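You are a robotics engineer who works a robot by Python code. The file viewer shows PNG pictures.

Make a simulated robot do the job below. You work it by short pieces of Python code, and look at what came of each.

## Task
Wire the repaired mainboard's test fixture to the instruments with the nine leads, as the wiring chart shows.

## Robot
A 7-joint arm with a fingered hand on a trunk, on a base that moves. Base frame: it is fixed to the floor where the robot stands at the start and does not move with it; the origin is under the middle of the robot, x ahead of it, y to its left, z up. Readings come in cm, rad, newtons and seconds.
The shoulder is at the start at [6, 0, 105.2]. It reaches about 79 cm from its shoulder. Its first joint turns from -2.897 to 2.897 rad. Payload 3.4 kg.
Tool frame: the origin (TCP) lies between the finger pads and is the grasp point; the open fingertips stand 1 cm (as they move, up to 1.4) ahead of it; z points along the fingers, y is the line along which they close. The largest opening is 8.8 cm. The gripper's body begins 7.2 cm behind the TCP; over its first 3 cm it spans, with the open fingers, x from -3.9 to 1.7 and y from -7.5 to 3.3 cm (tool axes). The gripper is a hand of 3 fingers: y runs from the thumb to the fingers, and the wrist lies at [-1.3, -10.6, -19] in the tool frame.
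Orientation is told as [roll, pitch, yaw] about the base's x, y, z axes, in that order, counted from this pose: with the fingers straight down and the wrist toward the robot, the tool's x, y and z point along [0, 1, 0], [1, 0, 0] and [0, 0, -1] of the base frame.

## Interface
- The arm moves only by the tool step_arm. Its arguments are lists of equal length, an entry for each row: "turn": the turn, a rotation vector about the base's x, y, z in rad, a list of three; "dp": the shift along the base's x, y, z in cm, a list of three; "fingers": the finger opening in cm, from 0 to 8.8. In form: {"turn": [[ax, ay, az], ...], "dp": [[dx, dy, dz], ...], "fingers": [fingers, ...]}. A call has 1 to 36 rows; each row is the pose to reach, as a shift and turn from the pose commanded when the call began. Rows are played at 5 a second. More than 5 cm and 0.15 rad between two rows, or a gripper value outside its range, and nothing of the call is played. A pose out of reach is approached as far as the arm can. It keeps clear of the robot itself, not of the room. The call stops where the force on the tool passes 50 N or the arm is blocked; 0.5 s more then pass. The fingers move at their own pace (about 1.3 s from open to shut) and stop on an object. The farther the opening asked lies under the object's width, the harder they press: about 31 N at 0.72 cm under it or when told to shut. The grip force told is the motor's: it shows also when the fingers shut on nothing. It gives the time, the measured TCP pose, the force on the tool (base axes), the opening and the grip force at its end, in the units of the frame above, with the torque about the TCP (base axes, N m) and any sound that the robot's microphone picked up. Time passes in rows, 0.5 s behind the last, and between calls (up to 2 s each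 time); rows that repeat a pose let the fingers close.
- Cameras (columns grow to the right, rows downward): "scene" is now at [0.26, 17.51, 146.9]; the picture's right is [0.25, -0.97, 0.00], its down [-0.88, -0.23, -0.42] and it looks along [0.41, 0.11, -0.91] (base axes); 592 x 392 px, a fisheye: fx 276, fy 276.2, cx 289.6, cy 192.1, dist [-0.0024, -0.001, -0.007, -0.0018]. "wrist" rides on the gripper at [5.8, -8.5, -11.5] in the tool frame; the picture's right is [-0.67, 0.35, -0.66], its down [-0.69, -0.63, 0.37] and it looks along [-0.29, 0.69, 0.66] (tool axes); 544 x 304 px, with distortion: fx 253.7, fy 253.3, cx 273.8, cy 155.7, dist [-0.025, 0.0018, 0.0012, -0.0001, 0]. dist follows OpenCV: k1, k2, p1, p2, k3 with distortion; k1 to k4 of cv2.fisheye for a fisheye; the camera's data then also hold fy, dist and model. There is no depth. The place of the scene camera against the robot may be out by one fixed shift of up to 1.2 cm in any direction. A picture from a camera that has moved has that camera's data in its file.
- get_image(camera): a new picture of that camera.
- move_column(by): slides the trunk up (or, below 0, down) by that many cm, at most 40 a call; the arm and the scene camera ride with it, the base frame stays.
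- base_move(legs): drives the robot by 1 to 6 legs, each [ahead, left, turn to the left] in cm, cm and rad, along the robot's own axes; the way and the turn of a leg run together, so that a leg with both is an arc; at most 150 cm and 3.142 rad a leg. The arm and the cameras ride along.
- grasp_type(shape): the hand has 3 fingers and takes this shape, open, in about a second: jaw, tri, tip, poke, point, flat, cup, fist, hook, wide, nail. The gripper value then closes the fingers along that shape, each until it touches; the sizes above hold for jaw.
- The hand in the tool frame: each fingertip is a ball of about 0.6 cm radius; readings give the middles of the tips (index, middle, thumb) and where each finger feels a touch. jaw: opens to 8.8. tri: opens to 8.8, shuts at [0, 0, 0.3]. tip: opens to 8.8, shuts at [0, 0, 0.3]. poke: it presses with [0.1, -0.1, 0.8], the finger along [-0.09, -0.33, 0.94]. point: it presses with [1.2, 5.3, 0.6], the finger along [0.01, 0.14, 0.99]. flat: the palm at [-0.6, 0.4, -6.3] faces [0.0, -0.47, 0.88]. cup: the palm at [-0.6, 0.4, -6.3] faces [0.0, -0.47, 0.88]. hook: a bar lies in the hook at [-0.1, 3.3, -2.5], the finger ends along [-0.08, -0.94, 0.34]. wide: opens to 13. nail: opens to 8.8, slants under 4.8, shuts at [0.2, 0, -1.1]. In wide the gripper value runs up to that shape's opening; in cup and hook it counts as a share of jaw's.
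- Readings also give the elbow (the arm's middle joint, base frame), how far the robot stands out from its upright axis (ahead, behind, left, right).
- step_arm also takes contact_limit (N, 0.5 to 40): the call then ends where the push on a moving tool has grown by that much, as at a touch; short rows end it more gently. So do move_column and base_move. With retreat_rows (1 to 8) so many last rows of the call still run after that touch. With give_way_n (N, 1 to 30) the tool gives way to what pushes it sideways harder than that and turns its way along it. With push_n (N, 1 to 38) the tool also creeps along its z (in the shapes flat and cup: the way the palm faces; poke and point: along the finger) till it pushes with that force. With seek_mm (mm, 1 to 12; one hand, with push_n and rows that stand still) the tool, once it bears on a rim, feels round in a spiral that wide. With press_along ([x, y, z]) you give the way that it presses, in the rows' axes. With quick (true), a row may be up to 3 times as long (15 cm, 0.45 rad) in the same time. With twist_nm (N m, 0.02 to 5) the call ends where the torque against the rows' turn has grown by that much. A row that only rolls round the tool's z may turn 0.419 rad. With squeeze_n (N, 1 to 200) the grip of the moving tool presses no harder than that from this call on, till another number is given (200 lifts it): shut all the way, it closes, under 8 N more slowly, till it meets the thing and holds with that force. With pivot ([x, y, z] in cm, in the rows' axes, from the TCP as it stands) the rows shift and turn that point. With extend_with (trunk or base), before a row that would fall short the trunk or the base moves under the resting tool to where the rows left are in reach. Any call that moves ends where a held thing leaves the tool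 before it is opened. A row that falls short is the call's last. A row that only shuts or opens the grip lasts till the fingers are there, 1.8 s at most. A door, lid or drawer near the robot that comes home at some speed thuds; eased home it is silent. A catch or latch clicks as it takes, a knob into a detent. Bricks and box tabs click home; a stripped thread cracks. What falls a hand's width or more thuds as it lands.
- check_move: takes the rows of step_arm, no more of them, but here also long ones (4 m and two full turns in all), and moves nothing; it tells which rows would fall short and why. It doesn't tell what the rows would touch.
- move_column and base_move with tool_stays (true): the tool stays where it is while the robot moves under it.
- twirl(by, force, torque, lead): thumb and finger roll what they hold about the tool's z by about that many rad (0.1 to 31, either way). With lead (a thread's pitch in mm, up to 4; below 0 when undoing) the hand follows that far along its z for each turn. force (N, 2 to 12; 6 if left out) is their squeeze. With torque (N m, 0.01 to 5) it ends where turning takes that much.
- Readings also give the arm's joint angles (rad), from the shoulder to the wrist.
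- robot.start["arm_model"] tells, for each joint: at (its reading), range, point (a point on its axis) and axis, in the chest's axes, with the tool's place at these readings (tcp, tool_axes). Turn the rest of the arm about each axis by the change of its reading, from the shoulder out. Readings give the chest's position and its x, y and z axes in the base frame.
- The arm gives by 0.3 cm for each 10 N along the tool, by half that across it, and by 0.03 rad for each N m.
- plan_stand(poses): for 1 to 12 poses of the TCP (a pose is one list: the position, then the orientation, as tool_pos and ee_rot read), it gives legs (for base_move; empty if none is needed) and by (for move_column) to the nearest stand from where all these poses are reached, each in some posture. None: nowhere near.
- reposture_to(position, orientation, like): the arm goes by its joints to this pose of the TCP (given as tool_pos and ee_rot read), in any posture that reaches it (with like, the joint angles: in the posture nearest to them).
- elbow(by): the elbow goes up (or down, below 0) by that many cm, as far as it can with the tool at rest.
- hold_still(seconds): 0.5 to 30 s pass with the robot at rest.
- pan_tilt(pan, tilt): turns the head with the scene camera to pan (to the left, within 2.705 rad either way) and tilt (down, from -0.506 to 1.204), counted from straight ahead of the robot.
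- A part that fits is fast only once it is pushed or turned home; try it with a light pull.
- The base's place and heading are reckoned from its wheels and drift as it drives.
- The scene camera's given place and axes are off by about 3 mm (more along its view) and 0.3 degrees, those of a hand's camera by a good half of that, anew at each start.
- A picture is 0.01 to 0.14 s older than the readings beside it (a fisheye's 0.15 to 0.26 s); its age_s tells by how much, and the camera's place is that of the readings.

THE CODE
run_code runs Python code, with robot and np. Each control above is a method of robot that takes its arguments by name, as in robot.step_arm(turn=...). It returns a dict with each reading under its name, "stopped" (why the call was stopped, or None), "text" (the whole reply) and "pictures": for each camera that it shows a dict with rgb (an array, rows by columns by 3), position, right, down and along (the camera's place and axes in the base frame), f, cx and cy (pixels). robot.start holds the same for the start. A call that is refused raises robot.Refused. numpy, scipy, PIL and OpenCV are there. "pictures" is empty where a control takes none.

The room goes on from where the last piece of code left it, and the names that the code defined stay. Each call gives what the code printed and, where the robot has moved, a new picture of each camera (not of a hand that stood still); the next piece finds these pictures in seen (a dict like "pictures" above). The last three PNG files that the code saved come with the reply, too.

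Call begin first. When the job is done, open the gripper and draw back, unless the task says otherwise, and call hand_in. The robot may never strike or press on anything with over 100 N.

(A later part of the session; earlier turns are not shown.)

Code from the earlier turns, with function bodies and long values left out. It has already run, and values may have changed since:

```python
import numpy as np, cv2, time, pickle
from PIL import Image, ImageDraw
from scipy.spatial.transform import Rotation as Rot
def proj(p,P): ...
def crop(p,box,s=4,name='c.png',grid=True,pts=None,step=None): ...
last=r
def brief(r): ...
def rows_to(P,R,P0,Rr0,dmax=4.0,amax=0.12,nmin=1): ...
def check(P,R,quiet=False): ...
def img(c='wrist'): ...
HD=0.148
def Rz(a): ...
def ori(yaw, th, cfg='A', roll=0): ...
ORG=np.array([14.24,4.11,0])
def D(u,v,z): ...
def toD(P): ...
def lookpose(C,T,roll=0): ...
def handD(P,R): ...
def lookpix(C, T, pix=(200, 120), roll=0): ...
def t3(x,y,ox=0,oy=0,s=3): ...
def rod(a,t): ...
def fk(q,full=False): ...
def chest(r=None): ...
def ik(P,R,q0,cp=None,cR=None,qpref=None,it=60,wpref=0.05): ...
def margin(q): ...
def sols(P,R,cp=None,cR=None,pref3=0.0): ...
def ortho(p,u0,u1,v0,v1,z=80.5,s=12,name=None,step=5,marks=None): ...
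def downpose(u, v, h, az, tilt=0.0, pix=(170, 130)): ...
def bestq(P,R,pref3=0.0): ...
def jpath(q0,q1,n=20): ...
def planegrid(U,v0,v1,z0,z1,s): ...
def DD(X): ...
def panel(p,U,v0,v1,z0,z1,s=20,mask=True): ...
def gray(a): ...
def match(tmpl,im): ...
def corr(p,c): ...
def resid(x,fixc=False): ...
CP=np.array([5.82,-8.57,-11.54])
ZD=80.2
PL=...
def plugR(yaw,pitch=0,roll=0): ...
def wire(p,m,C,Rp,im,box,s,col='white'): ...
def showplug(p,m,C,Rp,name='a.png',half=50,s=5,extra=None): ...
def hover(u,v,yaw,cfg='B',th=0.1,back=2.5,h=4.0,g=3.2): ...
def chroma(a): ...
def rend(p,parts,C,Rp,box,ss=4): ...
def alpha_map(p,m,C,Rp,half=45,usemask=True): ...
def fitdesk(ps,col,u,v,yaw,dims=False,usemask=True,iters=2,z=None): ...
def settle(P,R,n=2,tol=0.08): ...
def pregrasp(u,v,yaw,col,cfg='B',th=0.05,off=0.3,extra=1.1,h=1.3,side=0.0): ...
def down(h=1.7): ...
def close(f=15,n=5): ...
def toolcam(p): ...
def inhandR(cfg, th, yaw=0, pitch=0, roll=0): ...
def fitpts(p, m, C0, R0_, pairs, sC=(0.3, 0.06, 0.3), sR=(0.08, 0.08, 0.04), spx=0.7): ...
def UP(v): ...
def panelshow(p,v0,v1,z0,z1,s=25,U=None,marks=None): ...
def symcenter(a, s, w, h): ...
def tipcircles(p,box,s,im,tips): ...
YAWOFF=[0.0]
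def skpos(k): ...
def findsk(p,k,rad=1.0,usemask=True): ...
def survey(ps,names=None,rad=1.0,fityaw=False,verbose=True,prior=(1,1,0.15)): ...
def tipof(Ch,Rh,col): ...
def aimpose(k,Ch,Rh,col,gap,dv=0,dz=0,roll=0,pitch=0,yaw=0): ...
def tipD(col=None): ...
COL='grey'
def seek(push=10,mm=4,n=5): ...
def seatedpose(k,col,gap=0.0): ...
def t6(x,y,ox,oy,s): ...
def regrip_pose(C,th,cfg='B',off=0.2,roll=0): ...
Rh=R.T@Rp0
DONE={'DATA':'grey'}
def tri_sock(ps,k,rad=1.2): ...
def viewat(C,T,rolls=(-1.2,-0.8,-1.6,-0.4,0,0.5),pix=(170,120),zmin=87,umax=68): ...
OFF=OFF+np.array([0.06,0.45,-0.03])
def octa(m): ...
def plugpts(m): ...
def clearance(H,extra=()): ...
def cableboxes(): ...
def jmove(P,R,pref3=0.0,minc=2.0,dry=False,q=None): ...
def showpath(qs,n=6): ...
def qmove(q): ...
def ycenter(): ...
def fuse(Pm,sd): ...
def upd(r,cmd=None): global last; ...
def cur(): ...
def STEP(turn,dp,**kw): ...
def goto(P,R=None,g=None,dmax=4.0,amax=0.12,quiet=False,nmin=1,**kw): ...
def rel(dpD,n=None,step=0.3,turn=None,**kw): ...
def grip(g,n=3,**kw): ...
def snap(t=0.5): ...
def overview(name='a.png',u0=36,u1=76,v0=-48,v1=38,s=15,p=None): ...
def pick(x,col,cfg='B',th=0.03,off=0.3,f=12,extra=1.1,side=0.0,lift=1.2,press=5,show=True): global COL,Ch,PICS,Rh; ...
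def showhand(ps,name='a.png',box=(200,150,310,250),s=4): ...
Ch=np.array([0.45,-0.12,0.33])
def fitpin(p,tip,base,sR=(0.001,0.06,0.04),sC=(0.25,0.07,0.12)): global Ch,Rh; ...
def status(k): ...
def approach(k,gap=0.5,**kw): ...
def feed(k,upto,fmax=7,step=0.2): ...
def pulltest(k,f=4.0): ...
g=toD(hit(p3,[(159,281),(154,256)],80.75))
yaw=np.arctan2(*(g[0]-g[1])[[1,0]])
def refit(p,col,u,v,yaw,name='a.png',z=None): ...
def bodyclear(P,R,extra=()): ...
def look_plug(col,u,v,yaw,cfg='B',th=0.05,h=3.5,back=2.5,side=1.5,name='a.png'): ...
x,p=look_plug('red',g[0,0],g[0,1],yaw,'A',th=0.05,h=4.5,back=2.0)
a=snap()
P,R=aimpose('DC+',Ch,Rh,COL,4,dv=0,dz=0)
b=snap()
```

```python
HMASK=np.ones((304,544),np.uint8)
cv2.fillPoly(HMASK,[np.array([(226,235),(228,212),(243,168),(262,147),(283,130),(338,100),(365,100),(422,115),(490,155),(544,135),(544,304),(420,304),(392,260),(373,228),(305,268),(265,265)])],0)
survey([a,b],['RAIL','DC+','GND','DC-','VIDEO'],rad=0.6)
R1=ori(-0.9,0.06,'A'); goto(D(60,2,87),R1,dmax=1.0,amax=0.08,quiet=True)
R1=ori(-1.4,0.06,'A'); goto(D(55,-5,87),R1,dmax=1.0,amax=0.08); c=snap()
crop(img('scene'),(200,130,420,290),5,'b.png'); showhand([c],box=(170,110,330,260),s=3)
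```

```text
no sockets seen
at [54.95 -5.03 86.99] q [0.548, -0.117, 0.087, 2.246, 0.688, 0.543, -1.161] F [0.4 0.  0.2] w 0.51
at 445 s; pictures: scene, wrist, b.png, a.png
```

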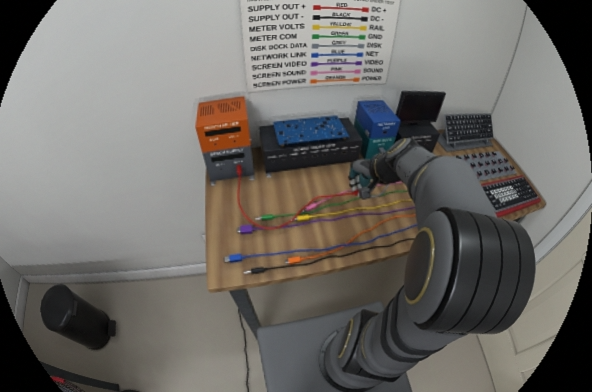

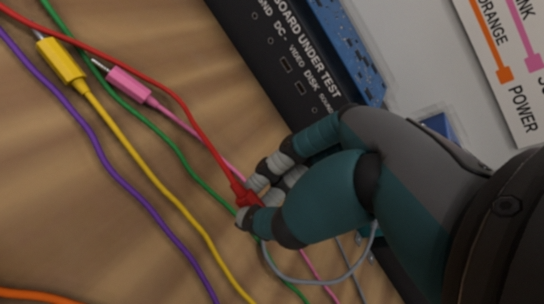

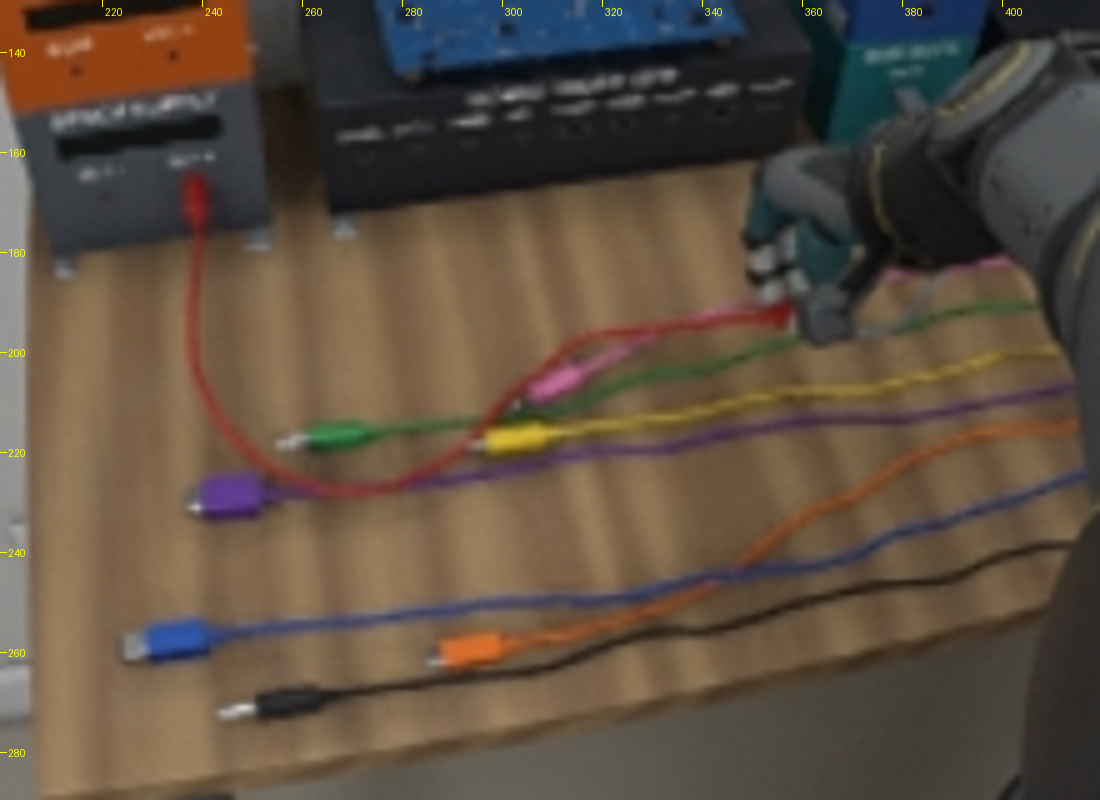

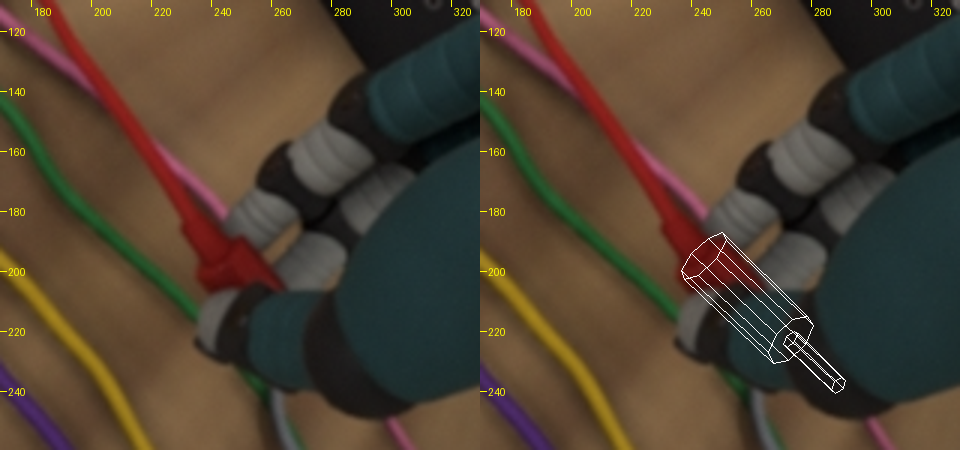

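```python
survey([c],['RAIL','DC+','GND','DC-','VIDEO','DISK'],rad=0.8)
goto(D(59,-2,89),ori(-0.6,0.06,'A'),dmax=1.0,amax=0.08,quiet=True)
goto(D(63,4,88),ori(0,0.06,'A'),dmax=1.0,amax=0.08,quiet=True)
P,R=aimpose('DC+',Ch,Rh,COL,3.0,dv=0,dz=0); goto(P,R,dmax=1.0); b=snap()
pts=proj(b,DD([skpos(k) for k in ('DC+','GND','RAIL')]))
a1=np.array(crop(b,(190,120,370,304),3,None,pts=pts)); a2=np.array(crop(img('scene'),(210,130,350,268),4,None))
Image.fromarray(np.hstack([a1,a2])).save('a.png')
```

```text
0 DC- [-0.02 -0.02] 0.98 [-0.1  0.1]
   0 VIDEO [-0.03 -0.02] 0.98 [-0.1 -0. ]
   0 DISK [-0.03 -0.06] 0.99 [ 0.2 -0.1]
survey shift [-0.053 -0.028 -0.002 -0.   ] 3
at [65.68 10.69 84.81] q [0.278, 0.606, 0.229, 1.379, 0.548, 1.236, -1.885] F [ 0.1  0.7 -0.6] w 0.51
at 454 s; pictures: scene, wrist, a.png
```

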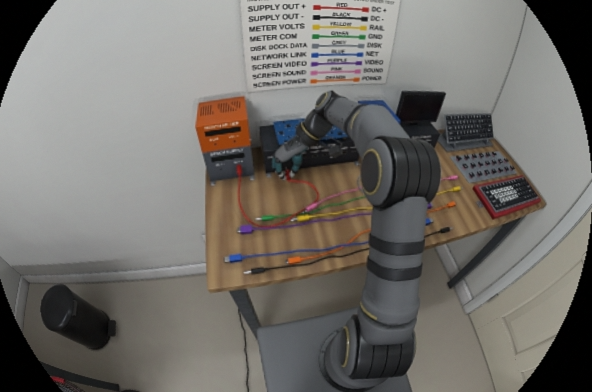

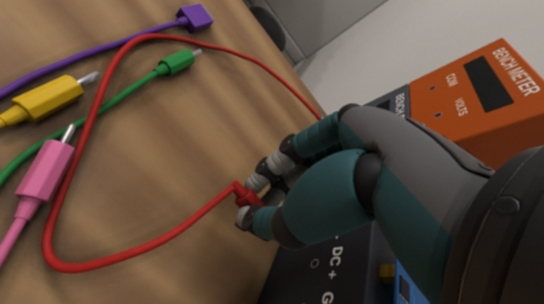

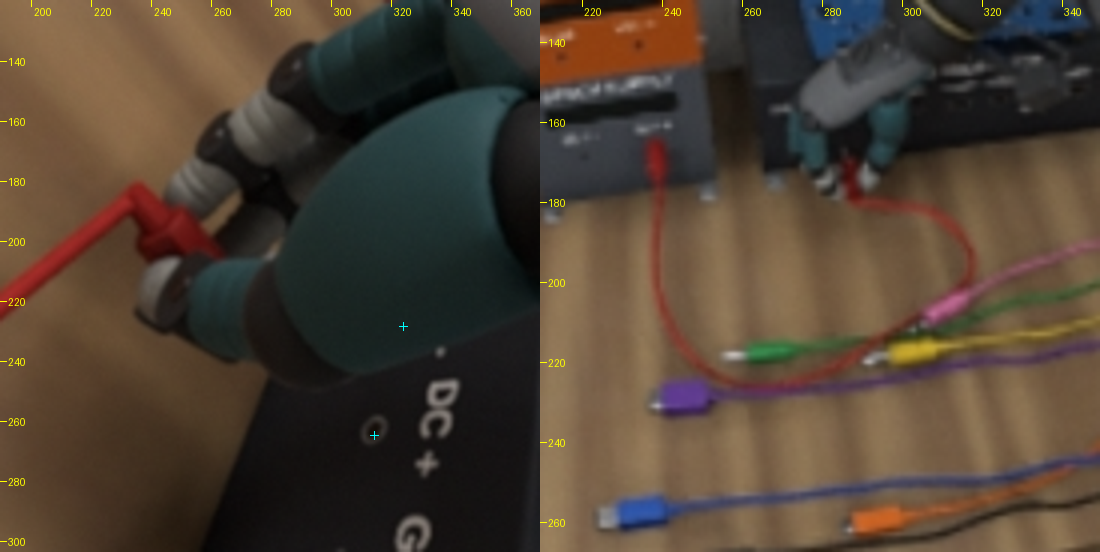

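```python
p=approach('DC+',dv=0.05)
feed('DC+',1.0,fmax=5);
```

```text
in,left,up [-0.55  0.16 -0.02] F [ 0.1  0.  -0.2] T [-0.   -0.01  0.01] w 0.44 touch [[0.72, 0.51, 0.45], [-0.74, 0.42, 0.54], [0.02, -0.85, 0.39]]  
  in,left,up [-0.4   0.15 -0.04] F [ 0.7 -0.9 -0.4] T [0.   0.01 0.02] w 0.44 touch [[0.77, 0.54, 0.37], [-0.77, 0.37, 0.52], [-0.08, -0.83, 0.43]]  
  in,left,up [-0.18  0.13  0.  ] F [-4.5  0.7  0.7] T [ 0.01  0.01 -0.03] w 0.42 touch [[0.77, 0.46, 0.4], [-0.86, 0.44, 0.48], [0.14, -0.82, 0.44]]  
  in,left,up [-0.07  0.19  0.04] F [-5.7  1.2  0.5] T [-0.    0.04  0.02] w 0.31 touch [[0.81, 0.51, 0.36], [-0.59, 0.38, 0.48], [0.16, -0.8, 0.38]]
at 462 s; pictures: scene, wrist
```

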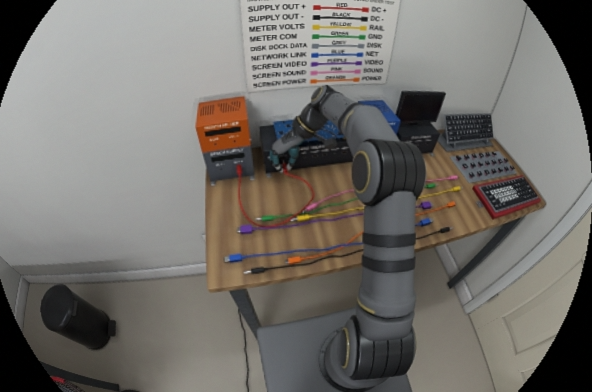

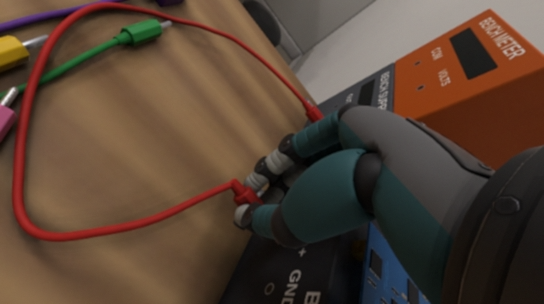

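```python
pk=snap(); status('DC+')
rel([-1.2,0,0],step=0.3); pk2=snap(); status('DC+'); print(last['fingertips'])
box=(222,170,282,230)
ims=[np.array(crop(q,box,6,None)) for q in (PICS[1],PICS[2],b,p,pk,pk2)]
Image.fromarray(np.vstack([np.hstack(ims[:3]),np.hstack(ims[3:])])).save('a.png')
```

```text
in,left,up [-0.13  0.32  0.07] F [-5.3  0.7 -0.1] T [-0.02  0.03  0.02] w 0.3 touch [[0.77, 0.47, 0.48], [-0.61, 0.4, 0.46], [0.15, -0.85, 0.42]]  
  in,left,up [-1.22  0.18  0.03] F [-0.5  0.  -0.2] T [0. 0. 0.] w 0.36 touch [[0.84, 0.44, 0.42], [-0.51, 0.38, 0.45], [0.04, -0.84, 0.42]]  
[[0.73, 0.88, 0.44], [-0.72, 0.7, 0.38], [0.22, -1.22, 0.3]]
at 464 s; pictures: scene, wrist, a.png
```

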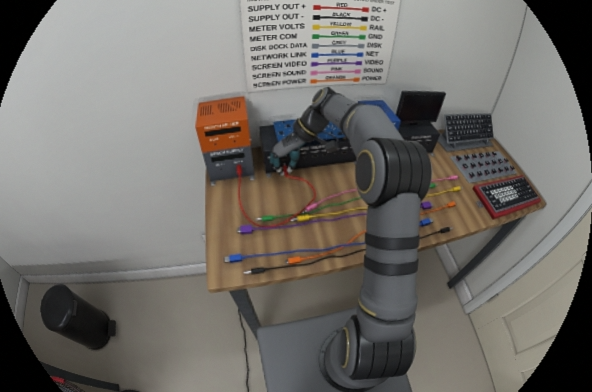

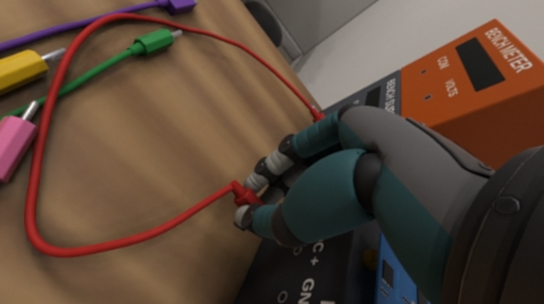

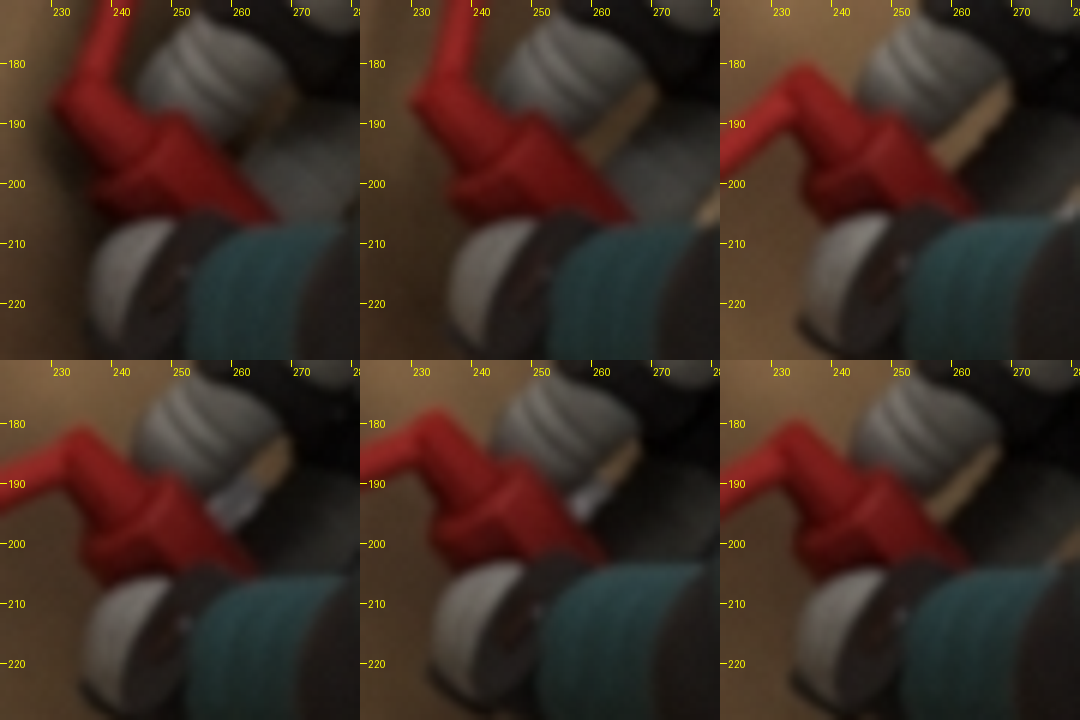

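```python
P,R=aimpose('DC+',Ch,Rh,COL,0.7,dv=0.22,dz=0.22); goto(P,R,dmax=0.4,quiet=True); snap(); goto(P,R,quiet=True); snap(); status('DC+')
feed('DC+',0.9,fmax=3.5,step=0.15);
```

```text
in,left,up [-0.68  0.21  0.19] F [ 0.2 -0.1 -0.3] T [ 0.01 -0.    0.01] w 0.36 touch [[0.74, 0.54, 0.41], [-0.61, 0.42, 0.43], [0.11, -0.78, 0.39]]  
  in,left,up [-0.52  0.17  0.18] F [ 0.3  0.4 -0.7] T [ 0.01 -0.02  0.02] w 0.36 touch [[0.81, 0.57, 0.41], [-0.6, 0.37, 0.49], [0.16, -0.85, 0.39]]  
  in,left,up [-0.37  0.16  0.18] F [ 0.4 -0.9  0.6] T [ 0.03 -0.01 -0.02] w 0.36 touch [[0.78, 0.53, 0.41], [-0.67, 0.42, 0.49], [0.12, -0.8, 0.41]]  
  in,left,up [-0.23  0.09  0.19] F [-0.5  0.2  0. ] T [-0.02  0.01  0.01] w 0.36 touch [[0.74, 0.48, 0.39], [-0.6, 0.42, 0.49], [0.05, -0.83, 0.39]]  
  in,left,up [-0.12  0.05  0.19] F [-1.8  0.4  0.3] T [-0.01  0.   -0.01] w 0.37 touch [[0.83, 0.51, 0.39], [-0.63, 0.41, 0.51], [0.12, -0.78, 0.4]]  
  in,left,up [-0.1   0.08  0.22] F [-5.1  1.   0. ] T [0.03 0.05 0.04] w 0.33 touch [[0.73, 0.61, 0.36], [-0.6, 0.38, 0.46], [0.2, -0.89, 0.42]]
at 471 s; pictures: scene, wrist
```

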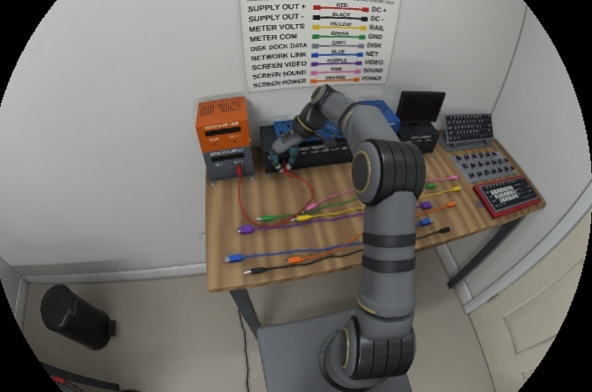

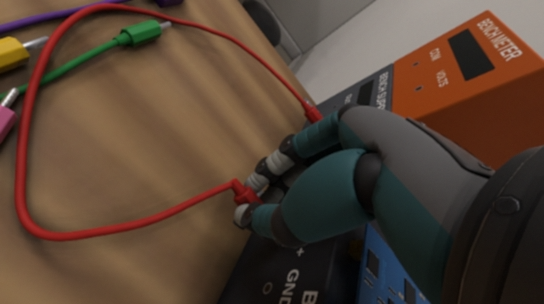

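```python
def feel(n=8):
    T=[];Fi=[]
    for i in range(n):
        r=upd(robot.hold_still(seconds=0.5))
        if r.get('touch') and all(t is not None for t in r['touch']): T.append(r['touch']); Fi.append(r['fingertips'])
    T=np.mean(T,0); 
    slope=(T[0,1]-T[1,1])/(T[0,0]-T[1,0]); yc=((T[0,1]+T[1,1])/2+T[2,1])/2; xc=((T[0,0]+T[1,0])/2+T[2,0])/2
    print('feel',np.round(T,2).tolist(),'dy/dx',round(slope,3),'yc',round(yc,2),'gap',round((T[0,1]+T[1,1])/2-T[2,1],2))
    return slope,yc,xc,T
def useyaw(slope,yc,xc):
    global Ch,Rh
    a=Rh[:,0].copy(); a2=a.copy(); a2[1]=slope*a[0]; a2/=np.linalg.norm(a2)
    Rh=Rot.align_vectors([a2],[a])[0].as_matrix()@Rh; Ch[1]=yc+slope*(Ch[0]-xc); print('tip in tool',tipof(Ch,Rh,COL))
rel([-0.8,0,0],step=0.3)
print('before',tipof(Ch,Rh,COL)); s_,yc,xc,T=feel(); useyaw(s_,yc,xc); Ch[2]+=0.08
OFF[0]-=0.08
P,R=aimpose('DC+',Ch,Rh,COL,0.6); goto(P,R,dmax=0.4,quiet=True); snap(); goto(P,R,quiet=True); snap(); status('DC+')
feed('DC+',0.9,fmax=4,step=0.15);
```

```text
before [-3.243 -0.18   0.52 ]
feel [[0.8, 0.51, 0.41], [-0.6, 0.4, 0.51], [0.1, -0.79, 0.34]] dy/dx 0.081 yc -0.17 gap 1.25
tip in tool [-3.233 -0.438  0.519]
  in,left,up [-0.59  0.01 -0.  ] F [-0.3  0.1  0.2] T [ 0.04 -0.01  0.01] w 0.42 touch [[0.84, 0.48, 0.48], [-0.57, 0.35, 0.51], [0.18, -0.83, 0.29]]  
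  in,left,up [-0.43 -0.01  0.  ] F [ 0.2 -0.  -0.5] T [-0.01  0.04  0.01] w 0.42 touch [[0.76, 0.45, 0.43], [-0.62, 0.4, 0.52], [0.24, -0.81, 0.28]]  
  in,left,up [-0.3  -0.05 -0.02] F [-0.6 -0.7 -0.3] T [-0.   -0.01  0.  ] w 0.42 touch [[0.81, 0.47, 0.39], [-0.59, 0.44, 0.51], [0.23, -0.81, 0.3]]  
  in,left,up [-0.15 -0.09 -0.04] F [-0.6  0.4 -0.3] T [ 0.02 -0.02  0.01] w 0.4 touch [[0.82, 0.53, 0.41], [-0.59, 0.41, 0.45], [0.18, -0.82, 0.44]]  
  in,left,up [-0.03 -0.11 -0.06] F [-2.3  0.9  0. ] T [-0.   -0.02  0.  ] w 0.4 touch [[0.73, 0.44, 0.36], [-0.55, 0.34, 0.42], [0.22, -0.76, 0.41]]  
  in,left,up [ 0.03 -0.15 -0.03] F [-5.3 -0.  -1.1] T [0.01 0.02 0.02] w 0.4 touch [[0.84, 0.54, 0.45], [-0.6, 0.32, 0.41], [0.24, -0.81, 0.39]]
at 482 s; pictures: scene, wrist
```

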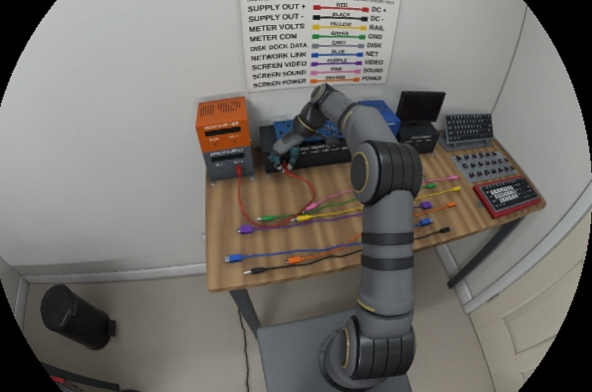

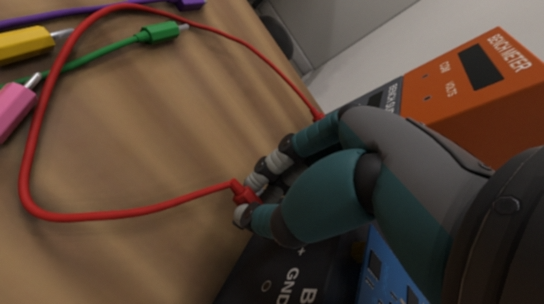

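```python
rel([-0.15,0.1,0.1],n=2)
r=seek(6,5); status('DC+')
```

```text
t 487.5 pos [81.51, 25.05, 85.16] rot [-0.053, 0.009, 1.796] F [-4.8, -1.5, 0.6] T [0.04, 0.0, -0.05] w 0.42 gf 12.6 stop stopped in row 5: it sank and bears again, or is held from two sides; the commanded pose is now the measured one
    mean force: [-2.76, -0.5, 0.06]
    touch: [[0.73, 0.6, 0.42], [-0.66, 0.42, 0.5], [0.19, -0.69, 0.45]]
    joint angles: [0.227, 0.817, 0.232, 1.023, 0.476, 1.391, -1.836]
    joints allow a turn about the tool's z of: [3.665, -0.349]
    the tool went since the first touch: [0.97, 0.13, 0.12]
    stopped in row 5: it sank and bears again, or is held from two sides; the commanded pose is now the measured one
  in,left,up [0.96 0.02 0.24] F [-2.8 -0.1  0.1] T [ 0.04 -0.01 -0.05] w 0.42 touch [[0.73, 0.6, 0.42], [-0.66, 0.42, 0.5], [0.19, -0.69, 0.45]]  stopped in row 5: it sank and bears again, or is h
at 487 s; pictures: scene, wrist
```

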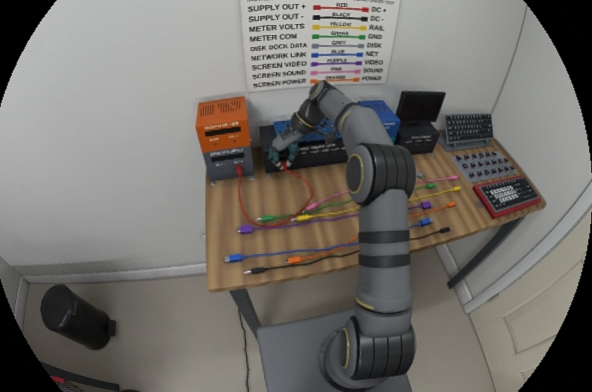

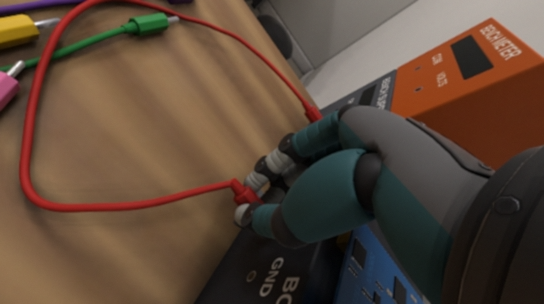

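```python
def home(k,fmax=17,sq=24,step=0.2,upto=1.0):
    if sq: grip(0.0,3,squeeze_n=sq); status(k)
    heard=False
    for i in range(14):
        r=rel([step,0,0],n=2); t,F=status(k)
        if 'snap' in str(r.get('heard','')) or 'click' in str(r.get('heard','')): heard=True; break
        if -F[0]>fmax or t[0]>PL[COL]['TL']+upto: break
    print('SNAP' if heard else 'no snap'); return heard
def pulltest(k,f=4.0):
    for i in range(8):
        F=np.array(last['contact_force'])@Rz(HD)
        if F[0]>f: break
        rel([-float(np.clip((f+0.5-F[0])*0.028,0.08,0.3)),0,0],n=2)
    status(k)
    F=np.array(last['contact_force'])@Rz(HD); rel([F[0]*0.03,0,0],n=2)
ok=home('DC+')
```

```text
in,left,up [0.95 0.03 0.27] F [-4.7 -0.8  0.8] T [-0.02 -0.03  0.  ] w 0.32 touch [[0.87, 0.49, 0.52], [-1.01, 0.28, 0.55], [0.14, -0.66, 0.49]]  
  in,left,up [ 1.17 -0.07  0.27] F [-3.9 -0.3  1.9] T [-0.03  0.02  0.02] w 0.39 touch [[0.73, 0.35, 0.51], [-0.61, 0.32, 0.68], [0.04, -0.67, 0.43]]  
  in,left,up [ 1.21 -0.06  0.28] F [-5.6 -0.4  3.1] T [-0.03  0.09 -0.01] w 0.38 touch [[0.76, 0.52, 0.43], [-0.69, 0.32, 0.62], [0.05, -0.71, 0.56]]  
  in,left,up [ 1.42 -0.01  0.41] F [-6.3  0.2  2.7] T [-0.02  0.01 -0.03] w 0.4 touch [[0.77, 0.5, 0.64], [-0.66, 0.24, 0.66], [0.14, -0.64, 0.55]]  
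  in,left,up [ 1.65 -0.04  0.4 ] F [-6.3  0.6  4.9] T [ 0.01  0.07 -0.03] w 0.34 touch [[0.7, 0.34, 0.63], [-0.69, 0.32, 0.71], [0.21, -0.73, 0.6]]  
  in,left,up [ 1.86 -0.03  0.52] F [-6.2 -1.4  5.2] T [-0.08  0.03  0.01] w 0.34 touch [[0.7, 0.42, 0.64], [-0.52, 0.35, 0.68], [0.08, -0.74, 0.64]]  
  in,left,up [ 2.03 -0.02  0.54] F [-5.  -1.6  5.4] T [-0.03  0.06  0.03] w 0.34 touch [[0.64, 0.27, 0.57], [-0.61, 0.32, 0.8], [0.12, -0.55, 0.53]]  
  in,left,up [ 2.19 -0.09  0.58] F [-9.  -1.7  7.1] T [-0.02  0.07  0.02] w 0.41 touch [[0.66, 0.28, 0.61], [-0.82, 0.55, 0.63], [0.16, -0.58, 0.54]]  
  in,left,up [ 2.21 -0.02  0.56] F [-12.2  -1.    5.4] T [-0.01  0.05  0.03] w 0.38 touch [[0.78, 0.27, 0.59], [-0.84, 0.51, 0.63], [0.18, -0.54, 0.5]]  
  in,left,up [ 2.36 -0.09  0.54] F [-15.7  -2.8   5.9] T [-0.02  0.09  0.06] w 0.46 touch [[0.82, 0.3, 0.7], [-0.74, 0.55, 0.74], [0.27, -0.68, 0.5]]  
  in,left,up [ 2.5  -0.04  0.5 ] F [-21.1  -4.    3.9] T [-0.02  0.14  0.07] w 0.45 touch [[0.68, 0.31, 0.56], [-0.78, 0.57, 0.71], [0.29, -0.48, 0.52]]  
no snap
at 496 s; pictures: scene, wrist
```

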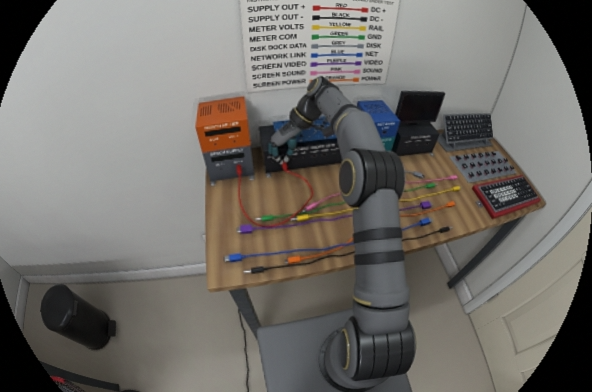

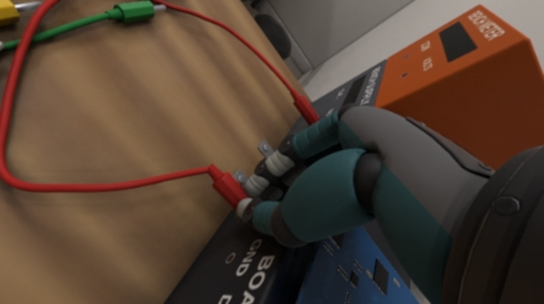

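```python
rel([-0.75,0,0],n=3); status('DC+')
grip(2.1,4); status('DC+')
rel([-0.8,0,1.8],step=0.5,contact_limit=4)
R=ori(-0.009+YAWOFF[0],0.25,'A')
goto(D(69.0,9.6,87.3),R,dmax=1,contact_limit=4)
p=snap(); showplug(p,PL['red'],*seatedpose('DC+','red',0.5),half=45,s=6);
```

```text
in,left,up [ 2.23 -0.07  0.54] F [-1.  -1.   7.7] T [-0.02 -0.02  0.02] w 0.51 touch [[0.72, 0.28, 0.63], [-0.76, 0.4, 0.72], [0.24, -0.62, 0.44]]  
  in,left,up [ 2.22 -0.03  0.54] F [-1.  -0.2  0.8] T [0.05 0.   0.04] w 2.29 touch [None, [-1.19, 1.89, 0.41], None]  
at [69.01  9.62 87.27] q [0.337, 0.576, 0.279, 1.367, 0.581, 1.129, -1.997] F [-0.1 -0.2 -0.3] w 2.25
at 503 s; pictures: scene, wrist, a.png
```

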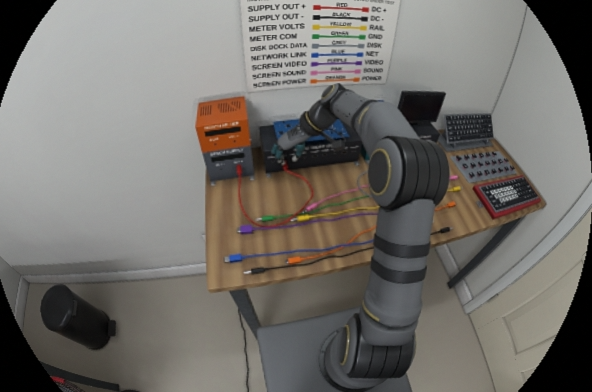

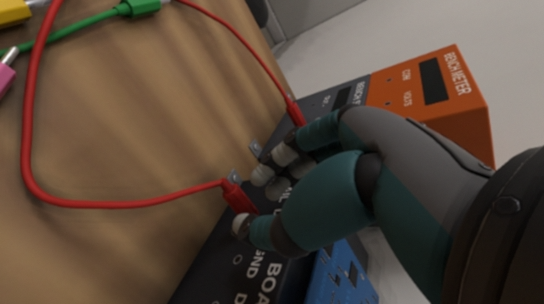

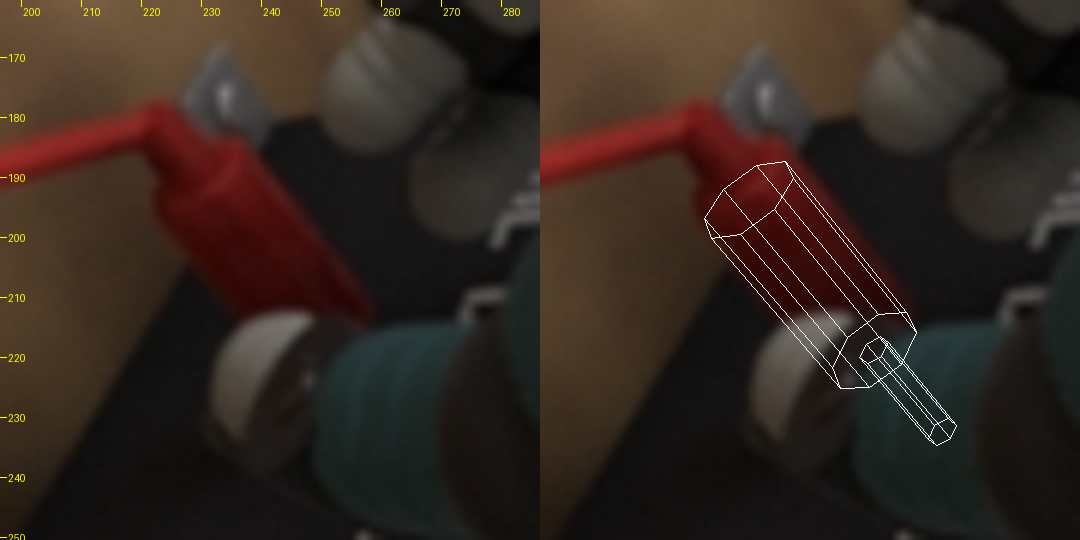

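```python
def regrip(k,col,gap,cfg,th=0.2,off=0.3,roll=0,g=None,dv=0,dz=0,sq=24,via=(-0.5,0,2.0)):
    global Ch,Rh,COL
    COL=col; C,Rp=seatedpose(k,col,gap); C=C+Rz(HD)@np.array([0,dv,dz])
    P,R=regrip_pose(C,th,cfg,off,roll); g=g or PL[col]['W']+0.9
    if via is not None: goto(P+Rz(HD)@np.array(via),R,g=g,dmax=1.5,quiet=True,contact_limit=4)
    goto(P,R,dmax=0.5,contact_limit=3,quiet=True); snap(); goto(P,R,quiet=True); snap()
    grip(0.0,5,squeeze_n=sq); snap()
    P,R=cur(); Ch=R.T@(C-P); Rh=R.T@Rp; print('Ch',Ch); status(k)
def home(k,fmax=19,sq=None,step=0.2,upto=0.7):
    if sq: grip(0.0,3,squeeze_n=sq); status(k)
    heard=False; F=np.zeros(3)
    for i in range(14):
        corr_=np.clip(F[1:]*0.012,-0.05,0.05)*(np.abs(F[1:])>1.5)
        r=rel([step,*corr_],n=2); t,F=status(k)
        if 'snap' in str(r.get('heard','')) or 'click' in str(r.get('heard','')): heard=True; break
        if -F[0]>fmax or t[0]>PL[COL]['TL']+upto or np.hypot(F[1],F[2])>4.5: break
    print('SNAP' if heard else 'no snap'); return heard
regrip('DC+','red',0.75,'A',th=0.2,via=None)
ok=home('DC+')
```

```text
Ch [-0.274 -0.082  0.492]
  in,left,up [ 0.85 -0.    0.  ] F [-2.5 -0.3  1.2] T [-0.   -0.02  0.05] w 0.83 touch [[0.43, 0.67, 0.32], [-0.92, 0.65, 0.39], [-0.03, -0.55, 0.3]]  
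  in,left,up [ 0.94 -0.08 -0.01] F [-7.6 -1.7  2.8] T [0.01 0.04 0.03] w 0.83 touch [[0.48, 0.68, 0.24], [-1.0, 0.61, 0.41], [0.03, -0.58, 0.28]]  
  in,left,up [ 0.98 -0.07 -0.01] F [-11.1  -0.6   0.9] T [-0.03 -0.02  0.06] w 0.83 touch [[0.47, 0.72, 0.31], [-1.09, 0.68, 0.32], [-0.01, -0.62, 0.31]]  
  in,left,up [ 1.04 -0.09  0.03] F [-13.   -0.9   0.4] T [-0.01  0.05  0.05] w 0.84 touch [[0.55, 0.77, 0.3], [-0.97, 0.61, 0.4], [0.03, -0.56, 0.3]]  
  in,left,up [ 1.42 -0.11  0.08] F [-10.3  -1.7  -0.5] T [0.02 0.03 0.01] w 0.85 touch [[0.5, 0.76, 0.31], [-1.0, 0.61, 0.4], [-0.13, -0.57, 0.2]] snap 
SNAP
at 512 s; pictures: scene, wrist
```

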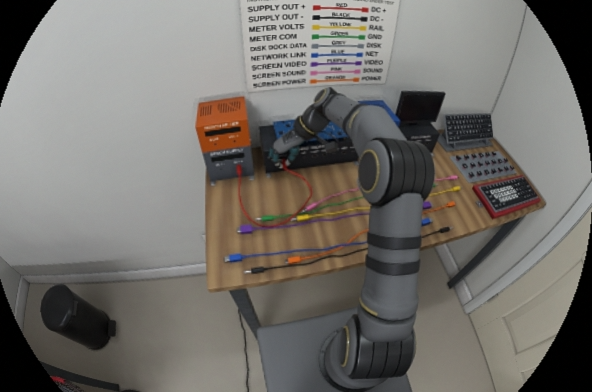

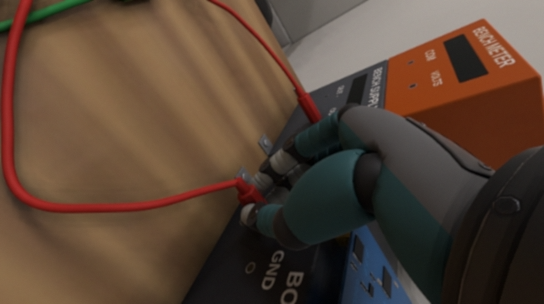

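```python
def release(k,g=None,up=(-0.6,0,2.0),then=(-2.5,0,1.5),show=True):
    grip(g or PL[COL]['W']+0.8,4); status(k)
    r=rel(up,step=0.4,contact_limit=4)
    if r['stopped']: status(k); raise RuntimeError('retreat stopped')
    if then is not None:
        r=rel(then,step=1,contact_limit=4)
        if r['stopped']: status(k); raise RuntimeError('retreat stopped')
    DONE[k]=COL; p=snap()
    if show: showplug(p,PL[COL],*seatedpose(k,COL),half=45,s=6)
    return p
rel([0.15,0,0],n=2); status('DC+')
pulltest('DC+'); p=release('DC+',then=(-0.5,-2.5,1.5))
```

```text
in,left,up [ 1.52 -0.06 -0.05] F [-12.7  -1.3   0.9] T [-0.01  0.06 -0.01] w 0.85 touch [[0.49, 0.69, 0.27], [-0.97, 0.58, 0.4], [-0.1, -0.57, 0.35]]  
  in,left,up [ 1.15 -0.17 -0.04] F [ 4.3 -3.   2.2] T [-0.01  0.   -0.1 ] w 0.86 touch [[0.49, 0.71, 0.3], [-0.99, 0.63, 0.31], [-0.44, -0.59, 0.29]]  
  in,left,up [ 1.22 -0.17 -0.06] F [-0.  -0.3  0.6] T [-0.   -0.01  0.  ] w 2.08 touch None
at 522 s; pictures: scene, wrist, a.png
```

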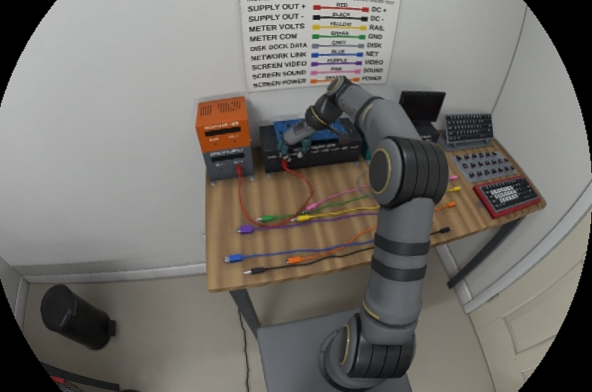

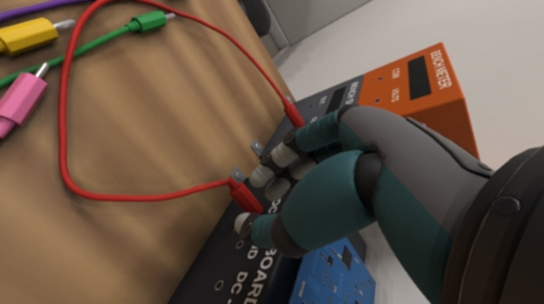

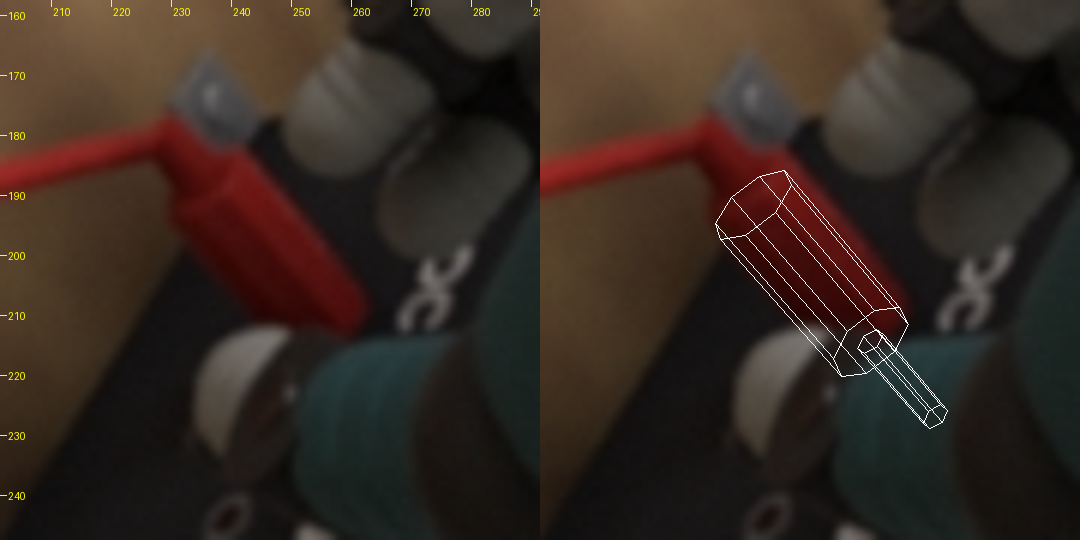

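```python
rel([-5,0,6],step=2)
def gapview(k,cols=None,dv=-4.0,z=None,uc=-0.5,th=0.35):
    R=ori(0,th,'B'); s=skpos(k)
    cam=R@CP; camD=cam@Rz(HD)
    P=D(s[0]+uc-camD[0],s[1]+dv,z or s[2]+5)
    return P,R
jmove(D(58,4,97),ori(0.8,0.1,'B'),pref3=0.2)
P,R=gapview('DC+'); jmove(P+Rz(HD)@np.array([-6,0,3]),R,pref3=0.2); print(bodyclear(P,R)); goto(P,R,dmax=2,contact_limit=4)
p=snap()
def gapimg(p,ks,s=50):
    out=[]
    for k in ks:
        c=skpos(k); out.append(np.array(ortho(p,c[0]-4.2,c[0]+0.8,c[1]-2,c[1]+2,z=c[2],s=s,step=1,marks=[c[:2]])))
    a=np.hstack(out); return np.clip((a/255.)**0.7*290,0,255).astype(np.uint8)
a=gapimg(p,['DC+']); b=np.array(showplug(p,PL['red'],*seatedpose('DC+','red'),half=40,s=5,name=None))
Image.fromarray(np.hstack([cv2.resize(a,(320,400)),b])).save('a.png')
```

```text
q [-0.02 -0.2   0.09  1.99 -0.53  0.91  1.15] clear 4.7
  at [57.941  4.05  96.98 ] [0.007, -0.19, 0.11, 1.988, -0.52, 0.906, 1.143] None
q [-0.21  0.21  0.1   1.73 -0.8   1.22  2.29] clear 6.2
  at [64.073  6.462 92.51 ] [-0.215, 0.216, 0.096, 1.73, -0.798, 1.222, 2.292] None
2.787359778130707
at [69.87  6.69 89.47] q [-0.204, 0.459, 0.075, 1.487, -0.81, 1.199, 2.269] F [ 0.6 -0.5  0.3] w 2.08
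at 532 s; pictures: scene, wrist, a.png
```

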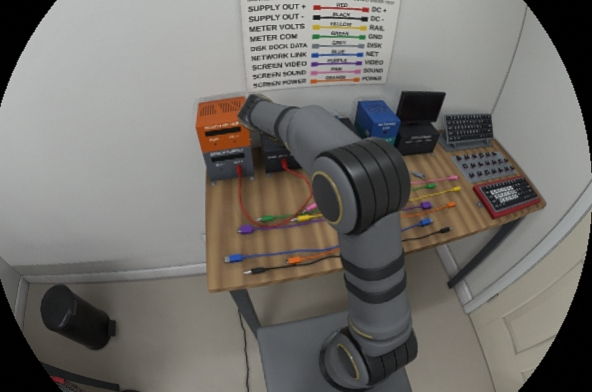

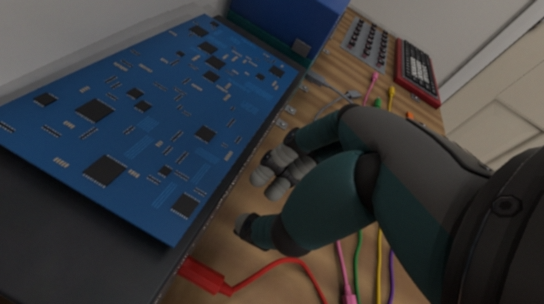

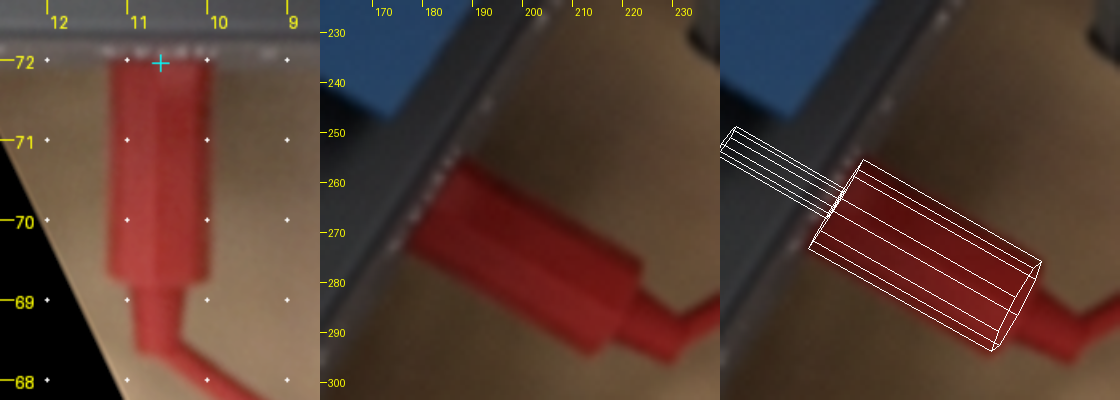

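```python
rel([-8,0,6],step=2)
jmove(D(56,-8,98),ori(np.pi/2,0.1,'B'),pref3=0.5)
r=upd(robot.pan_tilt(pan=0.0,tilt=1.2)); sc=img('scene'); print(r['stands out'],toD(chest()[0]))
crop(sc,(130,120,450,392),4,'a.png'); overview('b.png',v0=-30,s=18);
```

```text
q [ 0.82 -0.13  0.23  1.89  0.56  0.93 -0.79] clear 6.4
  at [56.068 -7.965 97.9  ] [0.747, -0.119, 0.166, 1.888, 0.545, 0.92, -0.777] None
[47.9, 27.0, 27.0, 27.4] [12.912  5.769 93.2  ]
at 538 s; pictures: scene, wrist, a.png, b.png
```

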